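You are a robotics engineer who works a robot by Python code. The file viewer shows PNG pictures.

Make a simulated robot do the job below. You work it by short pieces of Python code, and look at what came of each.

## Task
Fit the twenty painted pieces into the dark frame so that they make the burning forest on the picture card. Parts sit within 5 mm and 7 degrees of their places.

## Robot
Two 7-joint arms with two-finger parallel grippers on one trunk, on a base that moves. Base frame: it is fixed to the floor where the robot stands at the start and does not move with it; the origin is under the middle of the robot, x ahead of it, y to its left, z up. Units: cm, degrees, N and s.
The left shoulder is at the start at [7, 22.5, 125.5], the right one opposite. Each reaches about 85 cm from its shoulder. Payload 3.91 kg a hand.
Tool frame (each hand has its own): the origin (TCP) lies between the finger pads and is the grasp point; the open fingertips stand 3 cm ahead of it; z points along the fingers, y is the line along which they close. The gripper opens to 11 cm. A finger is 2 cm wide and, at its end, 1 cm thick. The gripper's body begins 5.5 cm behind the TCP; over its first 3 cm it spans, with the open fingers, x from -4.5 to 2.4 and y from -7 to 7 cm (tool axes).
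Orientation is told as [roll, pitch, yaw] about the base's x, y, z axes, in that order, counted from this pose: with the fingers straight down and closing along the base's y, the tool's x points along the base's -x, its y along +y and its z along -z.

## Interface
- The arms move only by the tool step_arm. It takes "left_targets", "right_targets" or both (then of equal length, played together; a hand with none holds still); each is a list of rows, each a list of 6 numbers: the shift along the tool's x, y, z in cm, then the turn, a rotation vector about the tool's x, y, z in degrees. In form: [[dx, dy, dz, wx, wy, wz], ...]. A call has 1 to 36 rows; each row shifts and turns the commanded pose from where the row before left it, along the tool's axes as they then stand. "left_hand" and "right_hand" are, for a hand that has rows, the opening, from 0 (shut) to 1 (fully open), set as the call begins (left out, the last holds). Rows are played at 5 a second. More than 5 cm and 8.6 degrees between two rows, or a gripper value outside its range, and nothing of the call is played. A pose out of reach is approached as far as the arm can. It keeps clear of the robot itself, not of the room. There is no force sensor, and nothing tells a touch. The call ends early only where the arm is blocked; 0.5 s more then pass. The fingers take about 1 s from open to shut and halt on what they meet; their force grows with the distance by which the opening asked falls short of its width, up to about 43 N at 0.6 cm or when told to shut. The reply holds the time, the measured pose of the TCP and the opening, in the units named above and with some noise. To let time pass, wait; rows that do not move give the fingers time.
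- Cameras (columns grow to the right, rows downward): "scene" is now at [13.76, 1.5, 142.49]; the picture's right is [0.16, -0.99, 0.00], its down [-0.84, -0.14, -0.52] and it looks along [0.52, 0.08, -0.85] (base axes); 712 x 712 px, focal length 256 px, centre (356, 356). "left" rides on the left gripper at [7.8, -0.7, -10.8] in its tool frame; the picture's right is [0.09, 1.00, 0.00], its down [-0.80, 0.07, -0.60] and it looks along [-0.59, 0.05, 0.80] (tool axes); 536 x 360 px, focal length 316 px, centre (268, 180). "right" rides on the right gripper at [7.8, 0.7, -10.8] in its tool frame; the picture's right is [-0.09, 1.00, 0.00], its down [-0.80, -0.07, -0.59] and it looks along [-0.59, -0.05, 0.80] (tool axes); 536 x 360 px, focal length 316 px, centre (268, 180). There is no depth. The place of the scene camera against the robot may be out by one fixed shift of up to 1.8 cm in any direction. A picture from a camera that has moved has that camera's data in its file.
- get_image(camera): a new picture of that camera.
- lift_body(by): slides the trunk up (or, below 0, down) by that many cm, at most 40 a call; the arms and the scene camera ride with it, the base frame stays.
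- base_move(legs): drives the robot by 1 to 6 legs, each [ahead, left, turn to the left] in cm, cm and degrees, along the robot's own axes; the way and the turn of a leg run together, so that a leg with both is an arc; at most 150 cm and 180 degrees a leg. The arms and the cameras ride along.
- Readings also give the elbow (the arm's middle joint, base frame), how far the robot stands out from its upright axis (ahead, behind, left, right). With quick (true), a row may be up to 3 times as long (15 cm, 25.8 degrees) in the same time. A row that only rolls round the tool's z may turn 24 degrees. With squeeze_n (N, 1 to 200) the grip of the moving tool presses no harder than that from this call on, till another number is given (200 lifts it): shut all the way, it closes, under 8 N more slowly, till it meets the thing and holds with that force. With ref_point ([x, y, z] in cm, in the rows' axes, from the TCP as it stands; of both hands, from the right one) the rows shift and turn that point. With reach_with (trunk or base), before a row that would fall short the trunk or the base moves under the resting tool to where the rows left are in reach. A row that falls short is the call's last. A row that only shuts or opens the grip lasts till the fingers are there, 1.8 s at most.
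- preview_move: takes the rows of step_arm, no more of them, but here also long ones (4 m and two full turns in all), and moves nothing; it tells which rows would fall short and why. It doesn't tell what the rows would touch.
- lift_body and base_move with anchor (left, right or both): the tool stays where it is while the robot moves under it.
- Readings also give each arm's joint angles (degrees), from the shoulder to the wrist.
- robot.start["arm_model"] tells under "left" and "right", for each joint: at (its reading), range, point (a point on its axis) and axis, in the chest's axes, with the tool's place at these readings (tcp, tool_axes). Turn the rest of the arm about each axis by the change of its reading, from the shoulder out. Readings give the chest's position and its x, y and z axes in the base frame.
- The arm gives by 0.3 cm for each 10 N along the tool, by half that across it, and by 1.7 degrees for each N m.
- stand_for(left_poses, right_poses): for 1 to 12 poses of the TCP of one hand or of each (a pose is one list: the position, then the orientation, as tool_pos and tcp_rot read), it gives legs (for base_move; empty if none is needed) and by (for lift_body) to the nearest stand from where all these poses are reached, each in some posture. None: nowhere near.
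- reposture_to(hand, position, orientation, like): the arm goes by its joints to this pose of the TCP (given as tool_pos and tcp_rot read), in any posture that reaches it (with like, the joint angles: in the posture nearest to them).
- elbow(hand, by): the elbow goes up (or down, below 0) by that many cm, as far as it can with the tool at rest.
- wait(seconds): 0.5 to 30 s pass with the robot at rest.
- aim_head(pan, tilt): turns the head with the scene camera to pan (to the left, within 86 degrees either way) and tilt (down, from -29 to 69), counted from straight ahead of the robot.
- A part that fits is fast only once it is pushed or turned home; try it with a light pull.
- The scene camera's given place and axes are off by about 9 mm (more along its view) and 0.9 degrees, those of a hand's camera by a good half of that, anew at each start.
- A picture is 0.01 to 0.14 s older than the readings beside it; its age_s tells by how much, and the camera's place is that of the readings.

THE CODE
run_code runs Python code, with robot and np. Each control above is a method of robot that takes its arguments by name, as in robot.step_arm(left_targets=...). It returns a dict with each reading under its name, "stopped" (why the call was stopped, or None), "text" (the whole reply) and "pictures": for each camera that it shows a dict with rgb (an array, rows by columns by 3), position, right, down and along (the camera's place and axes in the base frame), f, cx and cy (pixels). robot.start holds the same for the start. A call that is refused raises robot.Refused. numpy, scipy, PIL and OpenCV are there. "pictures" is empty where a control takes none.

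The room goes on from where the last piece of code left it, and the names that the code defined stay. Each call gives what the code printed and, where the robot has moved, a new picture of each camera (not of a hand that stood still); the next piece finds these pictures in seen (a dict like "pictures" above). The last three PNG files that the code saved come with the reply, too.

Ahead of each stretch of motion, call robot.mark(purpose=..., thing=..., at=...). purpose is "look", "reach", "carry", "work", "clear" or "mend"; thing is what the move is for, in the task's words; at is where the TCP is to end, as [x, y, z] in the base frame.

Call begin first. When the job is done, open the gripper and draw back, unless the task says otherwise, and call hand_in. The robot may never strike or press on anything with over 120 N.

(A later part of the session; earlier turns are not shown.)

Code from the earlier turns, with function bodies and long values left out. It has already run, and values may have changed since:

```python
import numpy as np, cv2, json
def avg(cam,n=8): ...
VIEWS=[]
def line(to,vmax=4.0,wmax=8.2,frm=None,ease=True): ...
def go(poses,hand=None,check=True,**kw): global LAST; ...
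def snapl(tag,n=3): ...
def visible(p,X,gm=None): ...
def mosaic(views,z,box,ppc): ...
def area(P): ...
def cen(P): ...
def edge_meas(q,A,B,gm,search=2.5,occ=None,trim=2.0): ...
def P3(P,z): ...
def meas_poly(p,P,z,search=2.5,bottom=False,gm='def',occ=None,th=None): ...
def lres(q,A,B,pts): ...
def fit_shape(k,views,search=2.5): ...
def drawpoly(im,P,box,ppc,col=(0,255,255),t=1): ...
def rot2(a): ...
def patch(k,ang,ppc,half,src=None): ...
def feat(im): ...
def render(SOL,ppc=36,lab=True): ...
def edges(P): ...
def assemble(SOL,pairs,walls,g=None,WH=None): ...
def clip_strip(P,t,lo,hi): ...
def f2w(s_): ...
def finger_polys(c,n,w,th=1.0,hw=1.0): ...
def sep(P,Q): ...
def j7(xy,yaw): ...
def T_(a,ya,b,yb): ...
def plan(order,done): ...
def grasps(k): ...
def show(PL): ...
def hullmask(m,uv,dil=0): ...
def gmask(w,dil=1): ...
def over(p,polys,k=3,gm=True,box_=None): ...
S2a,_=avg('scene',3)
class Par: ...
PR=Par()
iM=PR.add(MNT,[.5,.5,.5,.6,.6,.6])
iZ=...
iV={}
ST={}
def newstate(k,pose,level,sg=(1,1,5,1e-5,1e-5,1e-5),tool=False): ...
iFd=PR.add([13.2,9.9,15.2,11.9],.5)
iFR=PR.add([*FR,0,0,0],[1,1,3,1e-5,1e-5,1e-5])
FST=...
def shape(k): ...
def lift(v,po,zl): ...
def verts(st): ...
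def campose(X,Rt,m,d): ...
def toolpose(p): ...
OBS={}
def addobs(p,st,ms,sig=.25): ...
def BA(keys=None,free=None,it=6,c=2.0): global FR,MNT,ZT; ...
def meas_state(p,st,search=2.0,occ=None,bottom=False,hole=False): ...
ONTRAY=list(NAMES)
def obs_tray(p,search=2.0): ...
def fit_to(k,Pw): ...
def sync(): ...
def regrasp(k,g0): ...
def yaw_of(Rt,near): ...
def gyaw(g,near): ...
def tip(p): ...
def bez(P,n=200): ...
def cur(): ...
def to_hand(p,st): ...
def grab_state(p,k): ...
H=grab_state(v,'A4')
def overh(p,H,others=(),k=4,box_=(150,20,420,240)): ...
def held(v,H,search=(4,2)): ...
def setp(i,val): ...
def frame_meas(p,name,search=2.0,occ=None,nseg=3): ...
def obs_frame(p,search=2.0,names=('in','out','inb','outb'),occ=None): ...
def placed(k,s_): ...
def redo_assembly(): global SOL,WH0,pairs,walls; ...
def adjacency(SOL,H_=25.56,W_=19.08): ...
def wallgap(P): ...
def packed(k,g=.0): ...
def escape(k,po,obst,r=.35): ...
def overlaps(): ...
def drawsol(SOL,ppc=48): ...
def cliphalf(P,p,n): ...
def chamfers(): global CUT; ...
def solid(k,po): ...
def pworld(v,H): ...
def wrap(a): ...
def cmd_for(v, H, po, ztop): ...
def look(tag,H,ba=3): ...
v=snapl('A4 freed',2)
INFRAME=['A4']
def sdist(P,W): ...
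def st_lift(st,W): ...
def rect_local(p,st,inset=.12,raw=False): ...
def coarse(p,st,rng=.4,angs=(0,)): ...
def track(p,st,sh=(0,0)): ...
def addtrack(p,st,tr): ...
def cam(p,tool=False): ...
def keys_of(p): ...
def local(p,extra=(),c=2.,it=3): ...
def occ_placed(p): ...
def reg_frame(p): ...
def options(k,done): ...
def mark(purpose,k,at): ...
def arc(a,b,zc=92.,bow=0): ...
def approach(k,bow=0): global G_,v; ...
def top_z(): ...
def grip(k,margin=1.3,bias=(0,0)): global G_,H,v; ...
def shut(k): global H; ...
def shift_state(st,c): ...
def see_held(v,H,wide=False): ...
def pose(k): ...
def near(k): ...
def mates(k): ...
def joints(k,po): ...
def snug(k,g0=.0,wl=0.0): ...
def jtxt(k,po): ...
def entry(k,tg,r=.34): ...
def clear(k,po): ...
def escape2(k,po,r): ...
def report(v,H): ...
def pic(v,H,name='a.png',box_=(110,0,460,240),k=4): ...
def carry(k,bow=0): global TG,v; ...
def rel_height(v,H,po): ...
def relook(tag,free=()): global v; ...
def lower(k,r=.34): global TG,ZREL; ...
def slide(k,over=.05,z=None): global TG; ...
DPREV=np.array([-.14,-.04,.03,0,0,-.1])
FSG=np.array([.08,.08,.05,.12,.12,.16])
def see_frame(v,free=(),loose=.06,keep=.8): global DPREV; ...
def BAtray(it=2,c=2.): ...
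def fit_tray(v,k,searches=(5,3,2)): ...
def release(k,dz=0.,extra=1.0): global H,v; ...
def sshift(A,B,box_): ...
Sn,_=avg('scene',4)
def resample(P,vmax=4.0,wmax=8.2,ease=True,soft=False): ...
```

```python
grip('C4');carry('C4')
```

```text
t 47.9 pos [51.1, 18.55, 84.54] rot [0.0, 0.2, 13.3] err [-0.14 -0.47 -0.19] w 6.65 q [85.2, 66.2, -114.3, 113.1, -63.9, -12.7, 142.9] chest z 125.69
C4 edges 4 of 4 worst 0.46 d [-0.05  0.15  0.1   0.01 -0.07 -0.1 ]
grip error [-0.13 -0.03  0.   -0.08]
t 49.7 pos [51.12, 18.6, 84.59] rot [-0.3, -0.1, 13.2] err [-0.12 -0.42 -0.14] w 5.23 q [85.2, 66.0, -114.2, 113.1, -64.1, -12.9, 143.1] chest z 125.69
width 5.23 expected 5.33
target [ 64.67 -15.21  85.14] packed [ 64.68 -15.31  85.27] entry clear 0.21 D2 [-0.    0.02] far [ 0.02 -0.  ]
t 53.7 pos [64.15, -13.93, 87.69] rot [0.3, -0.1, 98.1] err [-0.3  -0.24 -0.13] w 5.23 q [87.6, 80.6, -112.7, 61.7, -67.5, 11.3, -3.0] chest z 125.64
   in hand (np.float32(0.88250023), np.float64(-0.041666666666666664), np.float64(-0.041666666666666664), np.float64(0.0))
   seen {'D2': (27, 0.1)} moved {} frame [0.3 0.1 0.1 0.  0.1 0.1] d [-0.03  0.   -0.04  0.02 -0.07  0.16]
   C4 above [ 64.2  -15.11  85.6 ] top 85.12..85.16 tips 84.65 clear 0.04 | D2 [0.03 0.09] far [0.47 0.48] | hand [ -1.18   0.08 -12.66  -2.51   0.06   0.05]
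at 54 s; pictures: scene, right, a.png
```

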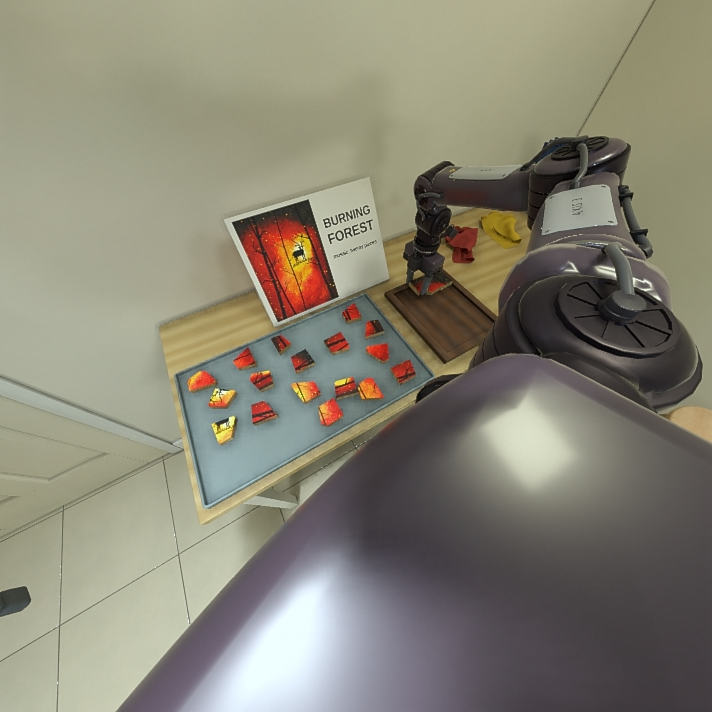

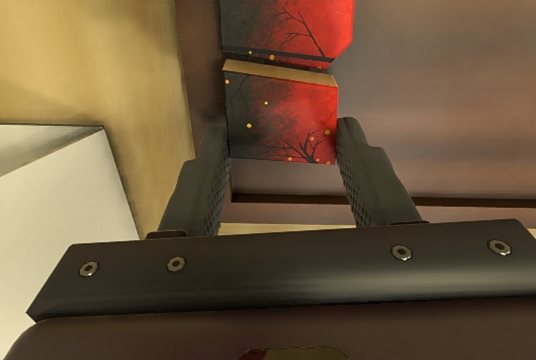

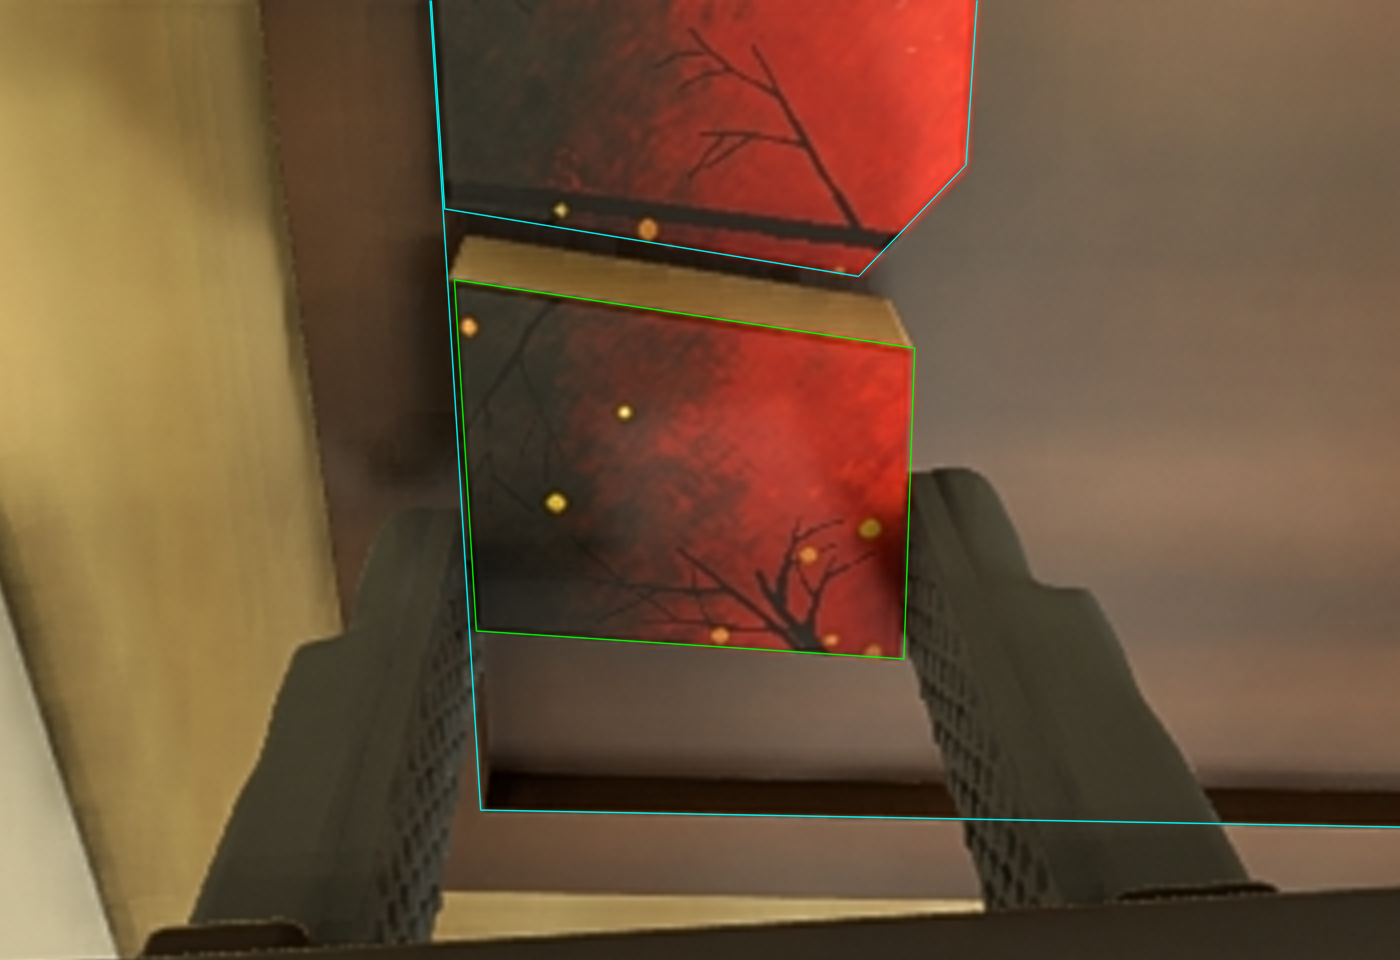

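```python
def lower(k,r=.36):
    global TG,ZREL
    TG=snug(k);en,c=entry(k,TG,r);ZREL=rel_height(v,H,TG);to=cmd_for(v,H,en,ZREL);a=cur();print('lower by',to-a,'entry clear',round(c,2),'aim',en)
    mark('carry',k,to);b=np.r_[to[:2],a[2]-.15,to[3]]
    go([b]+list(line(to,.7,frm=b)))
    return relook('low')
lower('C4');pic(v,H)
```

```text
lower by [ 0.23  0.16 -2.   -0.43] entry clear 0.23 aim [ 64.42 -14.95  85.16]
t 54.9 pos [64.53, -13.84, 85.67] rot [0.3, -0.2, 98.1] err [-0.14 -0.31 -0.15] w 5.23 q [84.0, 78.3, -113.3, 59.5, -63.8, 13.4, -1.8] chest z 125.64
   seen {'D2': (32, 0.11)} moved {} frame [0. 0.] d [-0.11  0.06  0.01 -0.03 -0.03  0.07]
   C4 low [ 64.49 -14.96  85.49] top 83.15..83.19 tips 82.68 clear 0.17 | D2 [0.22 0.27] far [0.17 0.18] | hand [ -1.18   0.08 -12.68  -2.51   0.06   0.01]
at 55 s; pictures: scene, right, a.png
```

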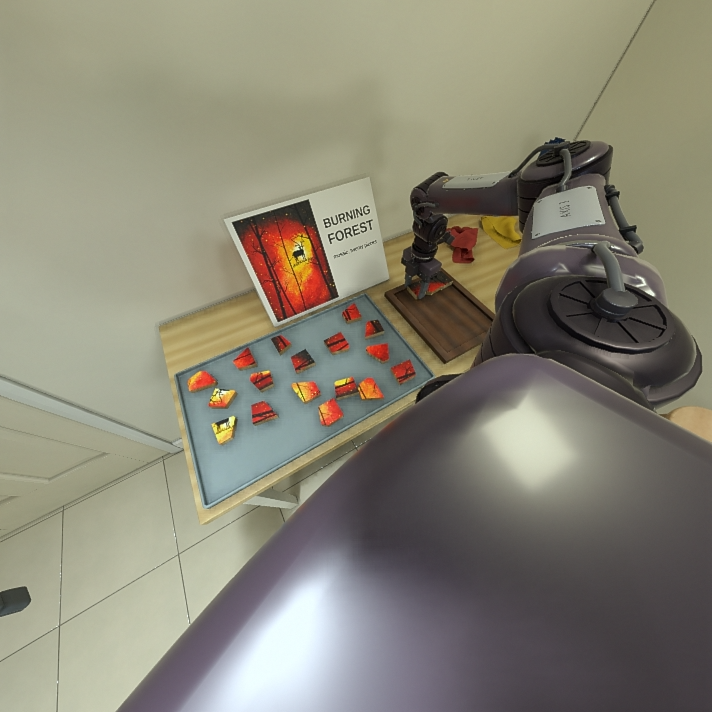

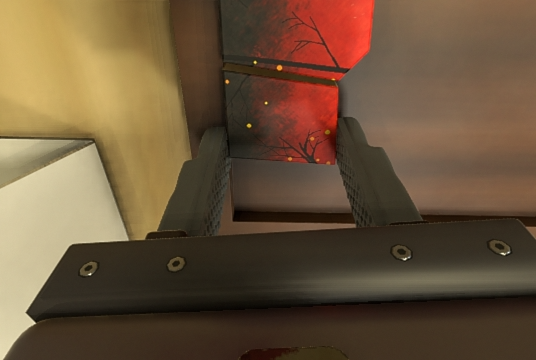

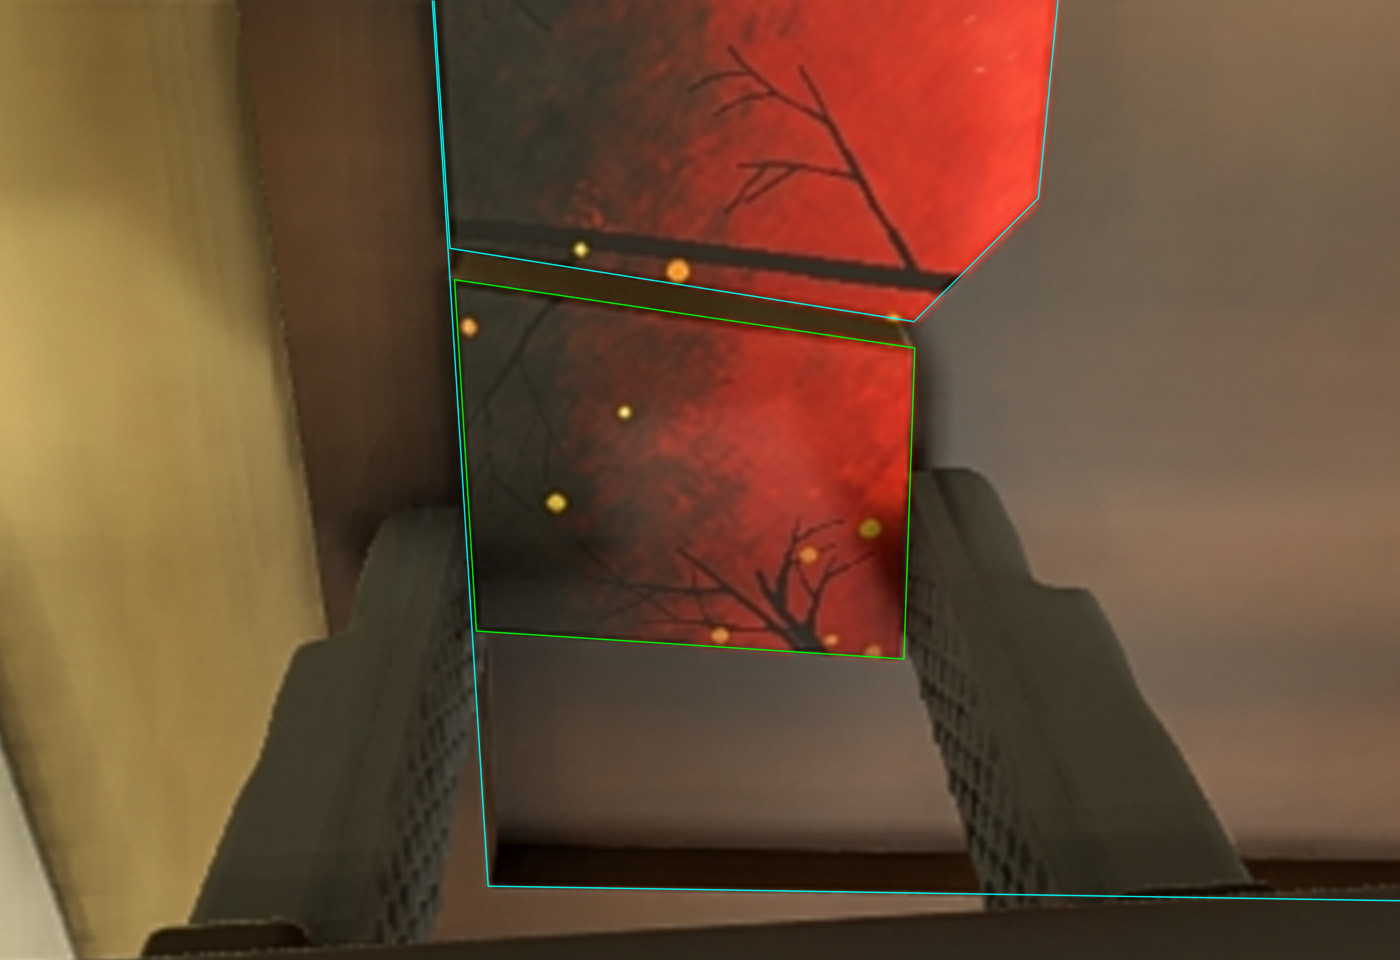

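```python
LASTCOL={'B3','D5','A5','C2','B4'};LASTROW={'B5','C5','A2','B4'}
def slide(k,over=(.02,.02),z=None):
    global TG
    TG=snug(k,.02);pk=packed(k)+[-.05,.05,0]
    ex=np.array([np.clip(pk[0]-TG[0],0,.12)+over[0],-np.clip(TG[1]-pk[1],0,.12)-over[1]])
    if k in LASTCOL: ex[1]=.03
    if k in LASTROW: ex[0]=-.03
    to=cmd_for(v,H,TG+np.r_[ex,0],ZREL if z is None else z);print('slide by',to-cur(),'extra',ex)
    mark('work',k,to);go(line(to,.22));return relook('slid',near(k))
def okgaps(k,now,lim=.11):
    g=[np.mean(g) for b,g,Ln in joints(k,now) if b not in('left','near') and Ln>2]
    return max(g)<lim+(.1 if k in LASTCOL|LASTROW else 0) and min(g)>-.08
now=slide('C4');pic(v,H,'b.png')
if okgaps('C4',now): release('C4')
for k in INFRAME: print(k,jtxt(k,pose(k)))
```

```text
slide by [ 0.18 -0.32 -0.03 -0.31] extra [ 0.02 -0.09]
t 55.8 pos [64.63, -13.98, 85.8] rot [0.1, 0.0, 97.5] err [-0.23 -0.13  0.01] w 5.23 q [83.8, 78.0, -113.2, 58.8, -63.7, 13.5, -1.5] chest z 125.64
   seen {'D2': (33, 0.13)} moved {'D2': [-0.03, -0.0, -0.19]} frame [0.1 0.1] d [-0.12 -0.04 -0.11 -0.02 -0.01  0.01]
   C4 slid [ 64.58 -15.21  84.83] top 83.18..83.19 tips 82.69 clear 0.00 | D2 [0.   0.01] far [0.12 0.08] | hand [ -1.18   0.08 -12.68  -2.51   0.06  -0.02]
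t 56.9 pos [64.68, -13.97, 85.77] rot [0.2, 0.0, 97.5] err [-0.18 -0.12 -0.02] w 6.24 q [83.7, 77.8, -113.3, 58.5, -63.7, 13.7, -1.6] chest z 125.64
   seen {'D2': (37, 0.12), 'C4': (46, 0.05)} moved {} frame [0.] d [-0.1  -0.04 -0.13 -0.01 -0.    0.01]
   C4 laid [ 64.59 -15.2   84.83] shift on release [ 0.01  0.01 -0.  ] dz,tilt [ 0.01  0.24 -0.13] | D2 [0.01 0.02] far [0.11 0.07]
A4 D2 [0.06 0.03] right [0.03 0.02] far [0.05 0.02]
D2 A4 [0.03 0.06] C4 [0.02 0.01] far [0.13 0.12]
C4 D2 [0.01 0.02] far [0.11 0.07]
at 57 s; pictures: scene, right, b.png, a.png
```

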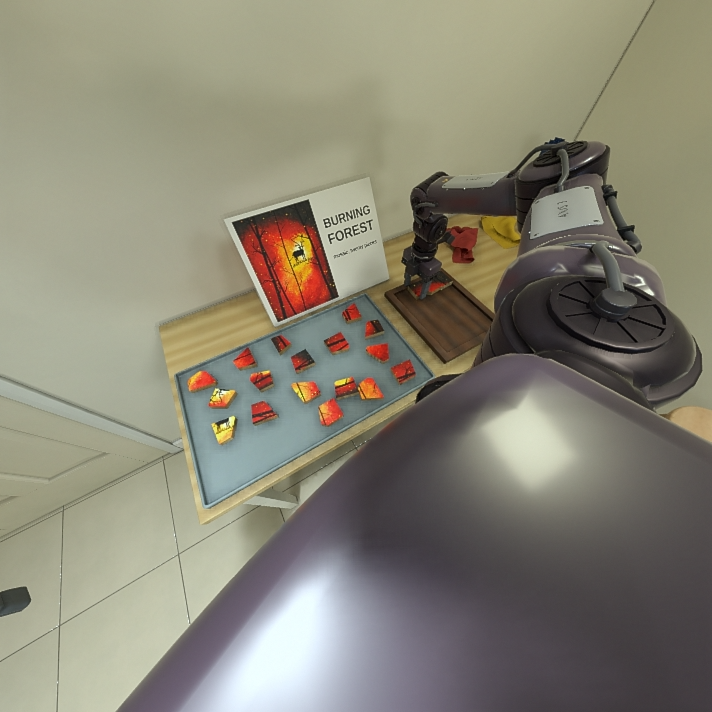

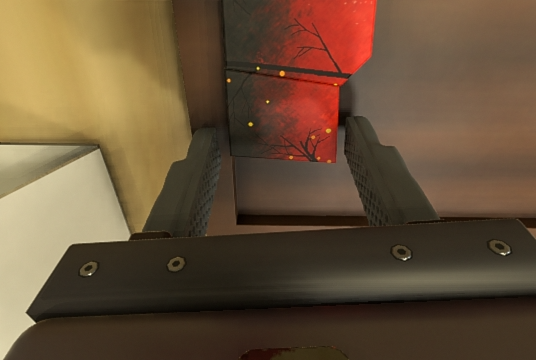

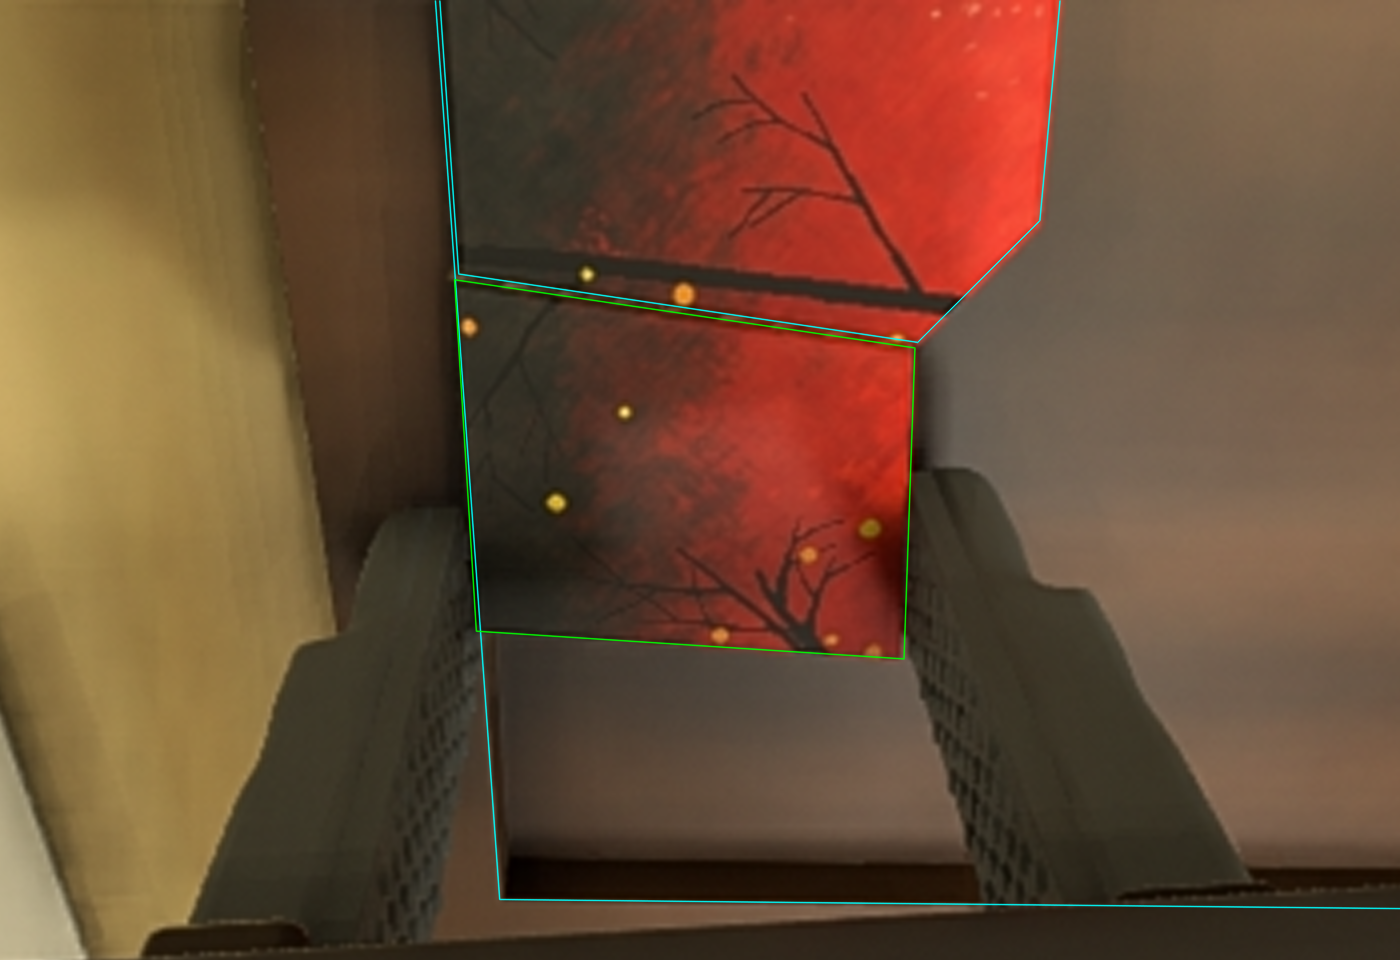

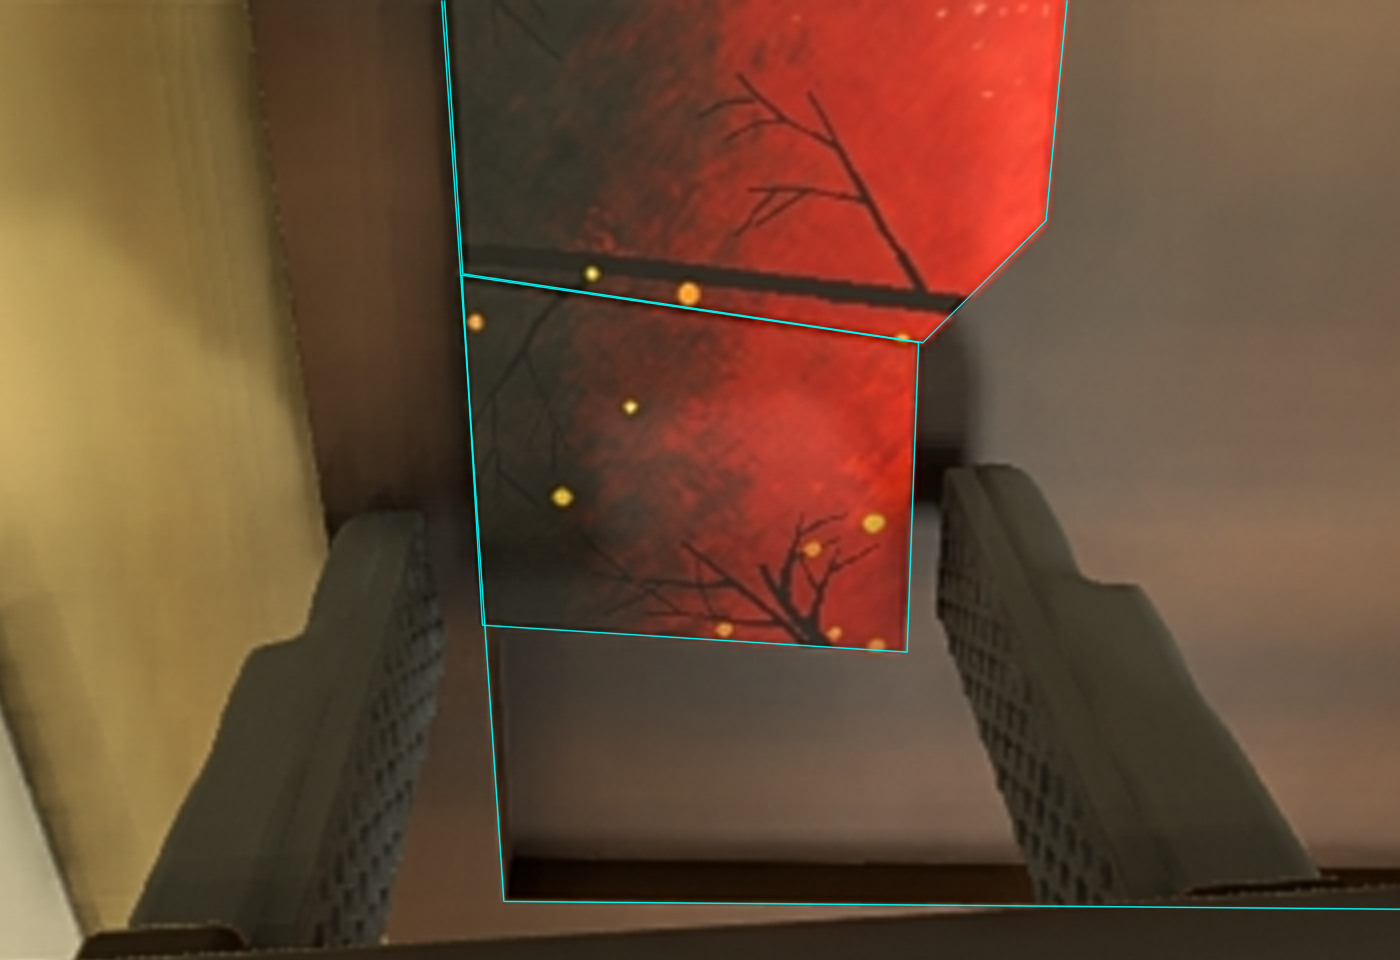

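```python
approach('B3')
```

```text
t 60.8 pos [58.26, 27.55, 87.05] rot [0.1, -0.1, 93.5] err [ 0.04 -0.07 -0.14] w 6.83 q [85.4, 48.2, -105.8, 95.9, -70.9, -5.1, 65.7] chest z 125.22
B3 edges 4 of 4 worst 0.19 d [-0.03 -0.17  0.05 -0.01  0.05  0.09]
at 61 s; pictures: scene, right, a.png
```

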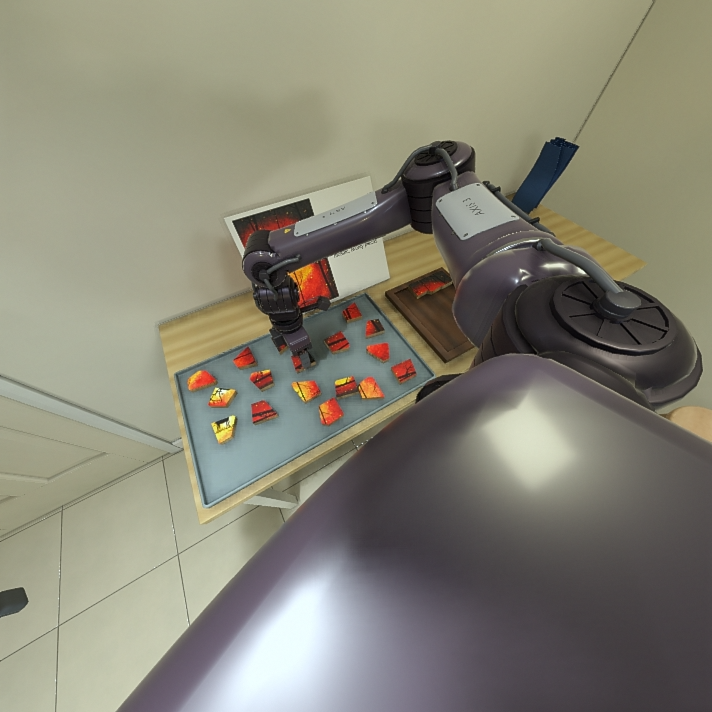

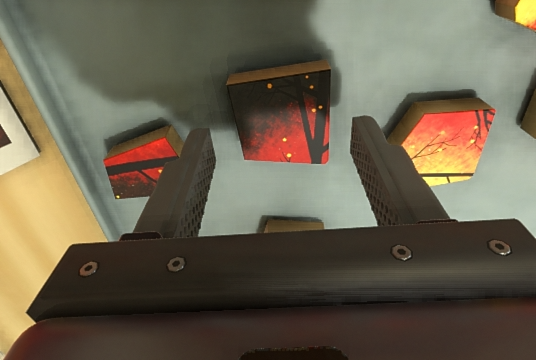

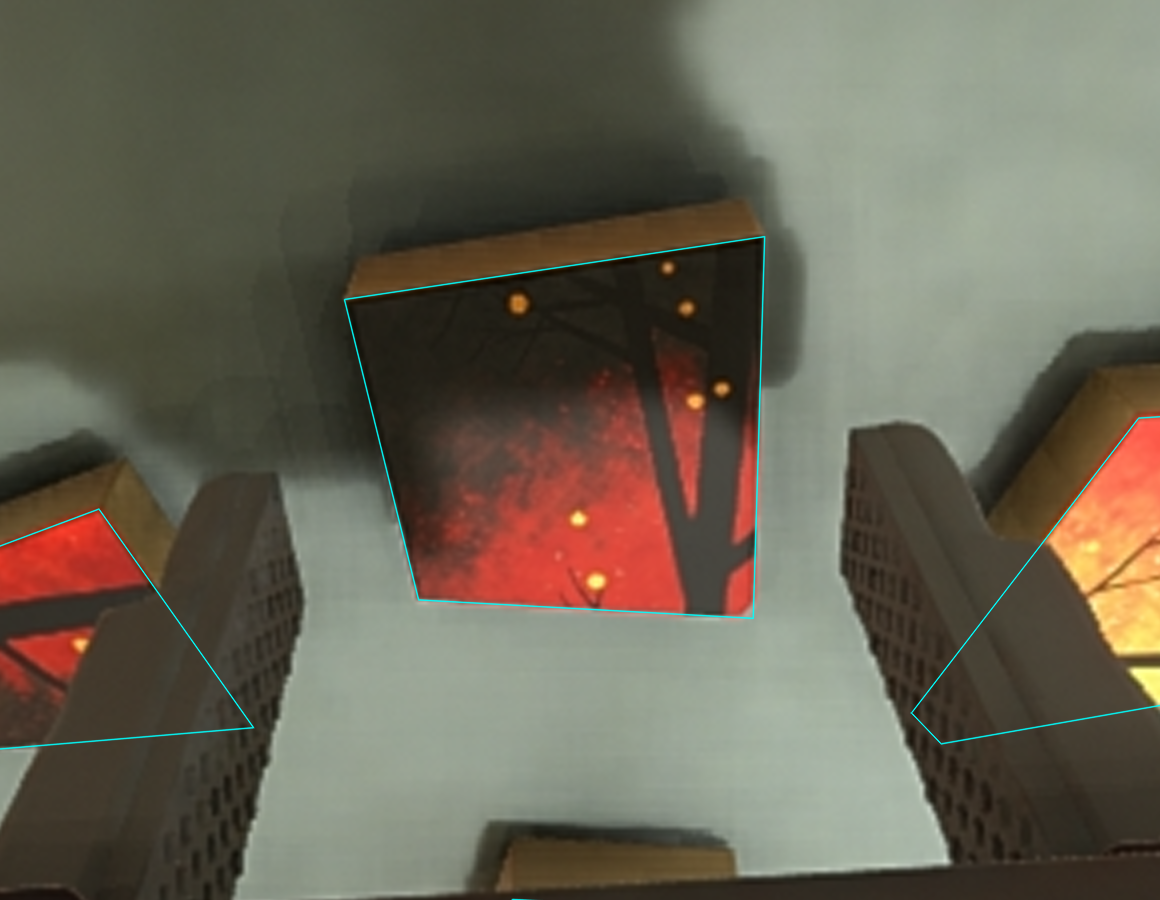

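```python
OFF=np.array([.12,.25,.06,0.])
grip('B3');carry('B3');pic(v,H,'b.png')
now=lower('B3');pic(v,H)
```

```text
t 62.0 pos [58.02, 27.37, 84.56] rot [0.2, 0.0, 93.5] err [-0.12 -0.28 -0.16] w 6.54 q [82.4, 47.1, -106.6, 93.6, -68.0, -6.4, 64.3] chest z 125.22
B3 edges 4 of 4 worst 0.11 d [ 0.06 -0.07 -0.02  0.01  0.04  0.09]
grip error [-0.08 -0.12 -0.09 -0.08]
t 63.8 pos [58.13, 27.42, 84.51] rot [0.4, 0.1, 93.4] err [-0.01 -0.23 -0.21] w 5.11 q [82.5, 46.9, -106.5, 93.4, -68.4, -6.2, 64.4] chest z 125.23
width 5.11 expected 5.2
target [ 64.49 -10.63  84.5 ] packed [ 64.49 -10.75  84.42] entry clear 0.16 C4 [-0.    0.01] far [ 0.01 -0.  ] left [0.34 0.38]
t 68.0 pos [64.22, -10.41, 87.71] rot [0.2, 0.1, 178.0] err [-0.27 -0.15 -0.04] w 5.11 q [87.4, 80.7, -111.7, 68.1, -66.8, 8.3, -77.0] chest z 126.05
   in hand (np.float32(0.92058027), np.float64(-0.041666666666666664), np.float64(-0.041666666666666664), np.float64(0.0))
   seen {'A4': (14, 0.08), 'D2': (61, 0.05), 'C4': (25, 0.04)} moved {} frame [0.2 0.2 0.1 0.4 0.1] d [ 0.07  0.   -0.1   0.02 -0.    0.03]
   B3 above [ 64.15 -10.51  84.16] top 85.16..85.21 tips 84.61 clear 0.10 | C4 [0.13 0.1 ] far [0.35 0.31] left [0.23 0.23] | hand [  0.14   0.1  -93.87  -2.43  -0.24  -0.42]
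lower by [ 0.1   0.05 -1.45  0.33] entry clear 0.16 aim [ 64.26 -10.46  84.48]
t 69.1 pos [64.42, -10.43, 86.41] rot [0.0, -0.1, 178.3] err [-0.17 -0.23  0.12] w 5.11 q [85.2, 79.0, -112.3, 66.4, -64.5, 9.6, -76.9] chest z 126.05
   seen {'D2': (67, 0.06), 'C4': (24, 0.06)} moved {} frame [0.1 0.2 0.6 0.3] d [ 0.03  0.09 -0.13  0.05 -0.01  0.23]
   B3 low [ 64.3  -10.43  84.65] top 83.82..83.88 tips 83.28 clear 0.13 | C4 [0.19 0.22] far [0.18 0.18] left [0.13 0.18] | hand [  0.14   0.1  -93.88  -2.43  -0.22  -0.39]
at 69 s; pictures: scene, right, b.png, a.png
```

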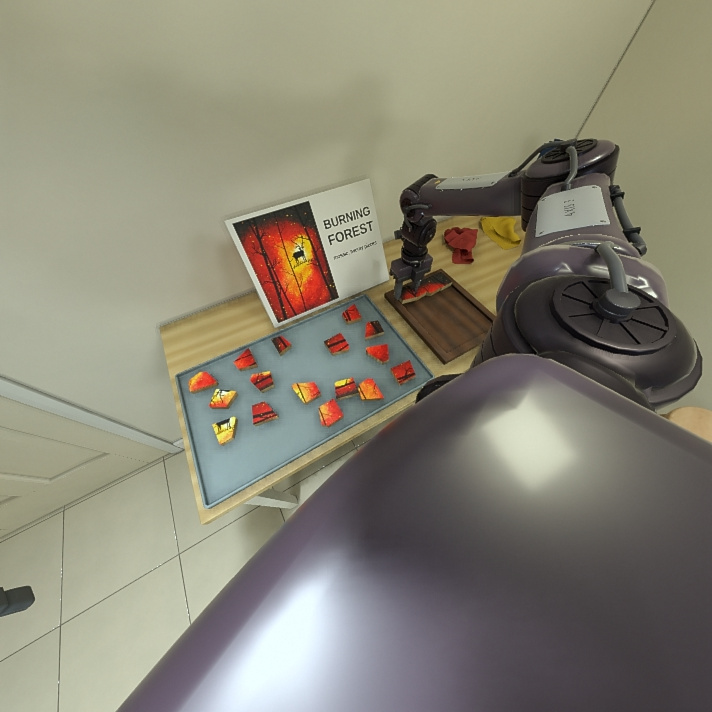

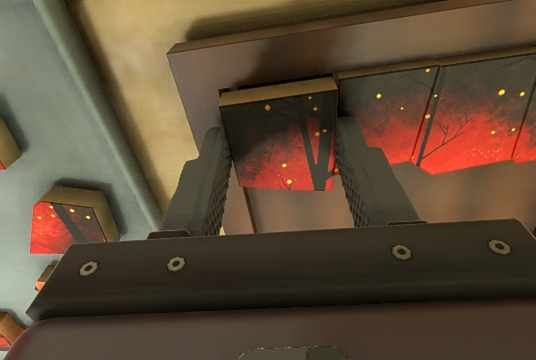

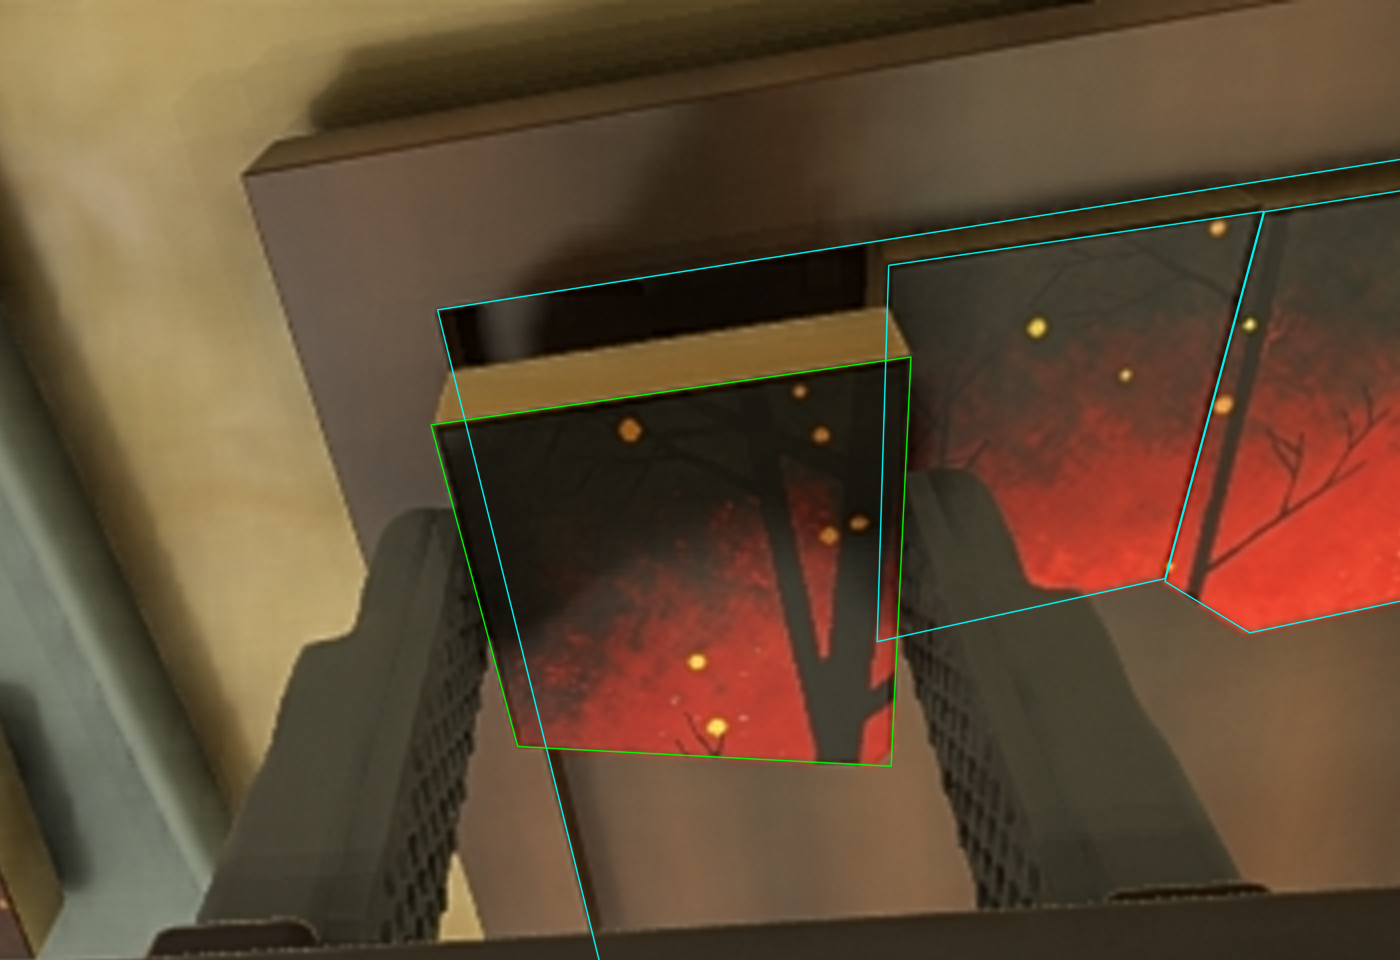

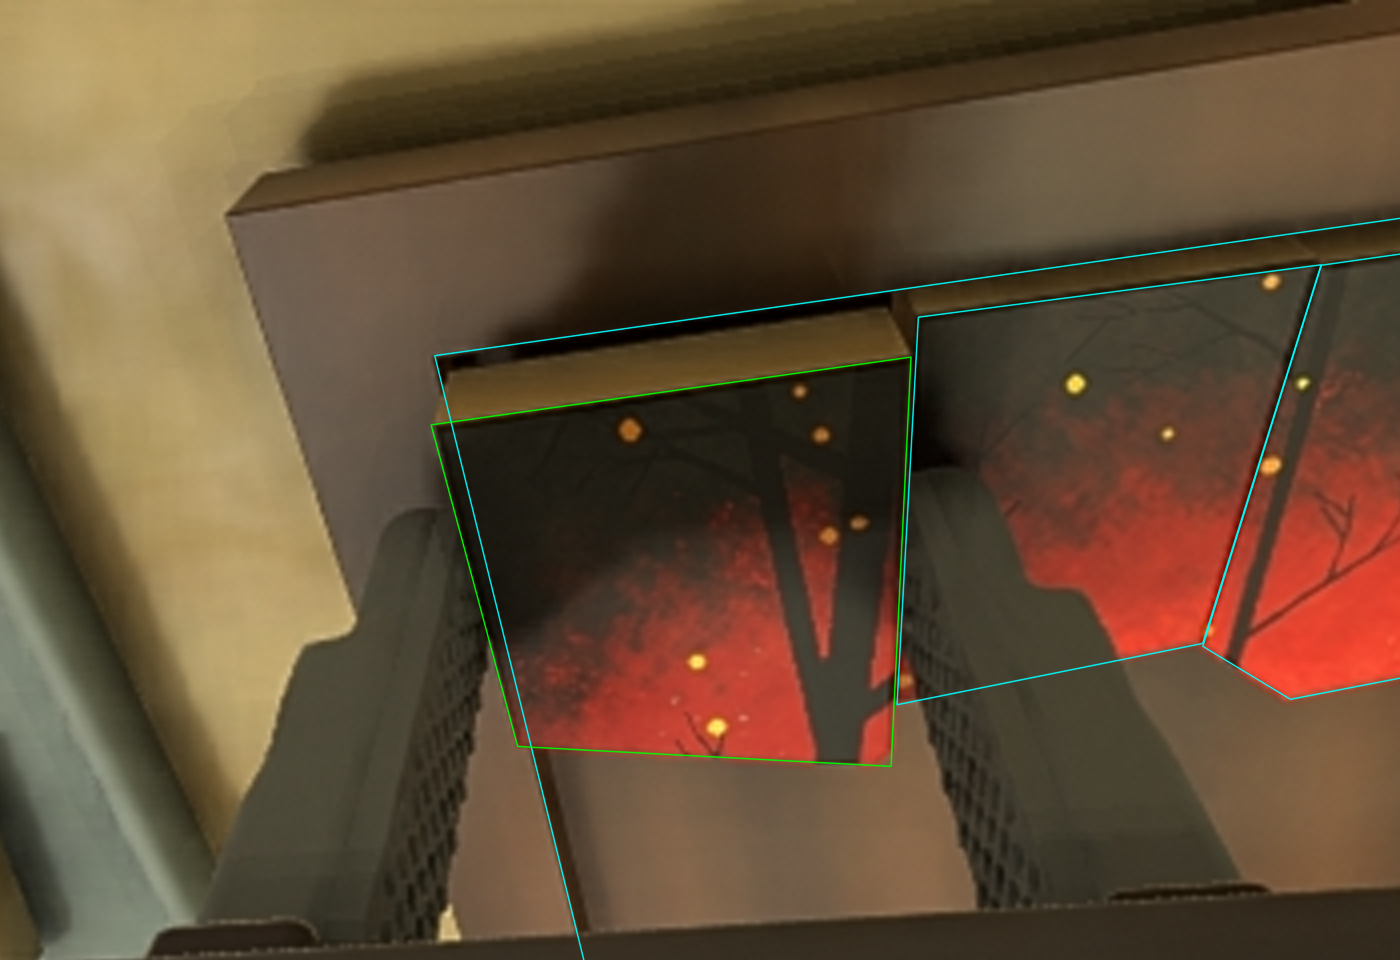

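```python
to=cur()+[0,-.16,-.16,0];mark('work','B3',to);go([cur()+[0,-.16,-.04,0],to]);now=relook('low2');pic(v,H)
```

```text
t 69.8 pos [64.44, -10.57, 86.32] rot [0.0, 0.0, 178.4] err [-0.15 -0.21  0.19] w 5.11 q [84.9, 78.8, -112.3, 66.0, -64.2, 9.8, -77.0] chest z 126.11
   seen {'D2': (67, 0.05), 'C4': (24, 0.03)} moved {} frame [0.1 0.2 0.6 0.2] d [ 0.04  0.18 -0.11  0.02 -0.01  0.19]
   B3 low2 [ 64.34 -10.49  84.71] top 83.75..83.81 tips 83.21 clear 0.14 | C4 [0.14 0.17] far [0.14 0.15] left [0.18 0.24] | hand [  0.14   0.1  -93.88  -2.43  -0.23  -0.39]
at 70 s; pictures: scene, a.png
```

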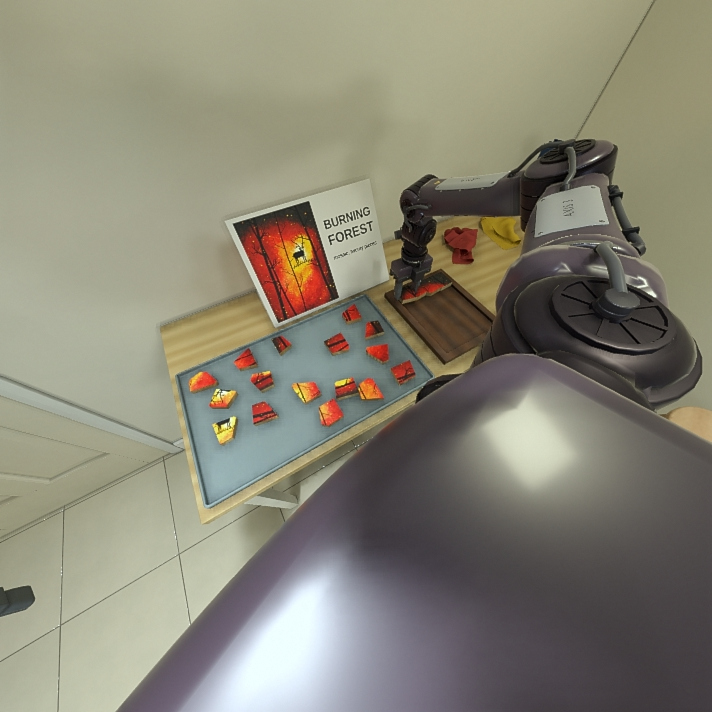

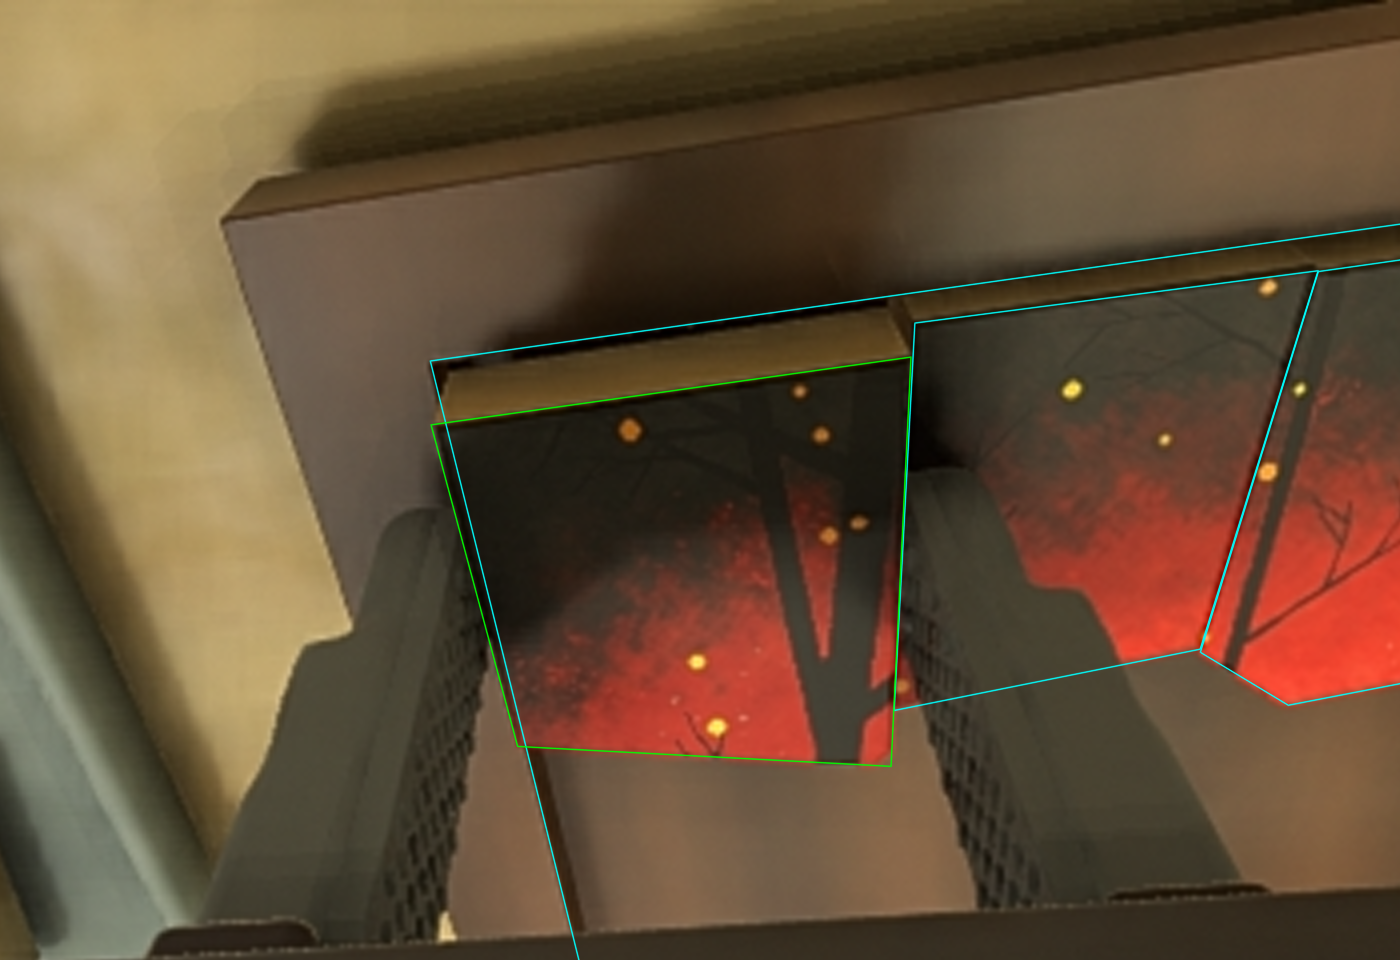

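```python
now=slide('B3',(.05,0),83.7);pic(v,H,'b.png')
if okgaps('B3',now) and pworld(v,H)[1][:,2].mean()<83.8: release('B3')
for k in INFRAME: print(k,jtxt(k,pose(k)))
```

```text
slide by [ 0.18 -0.11 -0.08 -0.21] extra [0.05 0.03]
t 70.7 pos [64.65, -10.51, 86.35] rot [0.1, -0.3, 178.0] err [-0.12 -0.04  0.29] w 5.1 q [84.8, 78.2, -112.3, 64.9, -64.5, 10.2, -76.9] chest z 126.11
   seen {'D2': (65, 0.06), 'C4': (24, 0.05)} moved {} frame [0.1 0.1 0.6 0.3] d [-0.02 -0.02 -0.15 -0.03 -0.03  0.14]
   B3 slid [ 64.47 -10.63  84.25] top 83.75..83.78 tips 83.20 clear 0.00 | C4 [0.04 0.03] far [0.03 0.  ] left [0.35 0.36] | hand [  0.14   0.1  -93.89  -2.43  -0.22  -0.4 ]
t 71.9 pos [64.76, -10.46, 86.37] rot [0.2, -0.3, 178.1] err [-0.01  0.01  0.31] w 6.08 q [84.8, 78.2, -112.3, 65.0, -64.5, 10.1, -76.9] chest z 126.1
   seen {'D2': (67, 0.06), 'C4': (18, 0.04), 'B3': (50, 0.08)} moved {'B3': [-0.02, 0.06, 0.05]} frame [0.1 0.2 0.1 0.6 0.3] d [-0.05  0.02 -0.17  0.04 -0.05  0.11]
   B3 laid [ 64.42 -10.52  84.31] shift on release [-0.06  0.11  0.05] dz,tilt [-0.02 -0.15  0.3 ] | C4 [0.16 0.15] far [0.08 0.06] left [0.24 0.26]
A4 D2 [ 0.03 -0.03] right [0.03 0.02] far [0.05 0.02]
D2 A4 [-0.03  0.03] C4 [0.   0.01] far [0.11 0.13]
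C4 D2 [0.01 0.  ] B3 [0.15 0.16] far [0.1  0.06]
B3 C4 [0.16 0.15] far [0.08 0.06] left [0.24 0.26]
at 72 s; pictures: scene, right, b.png, a.png
```

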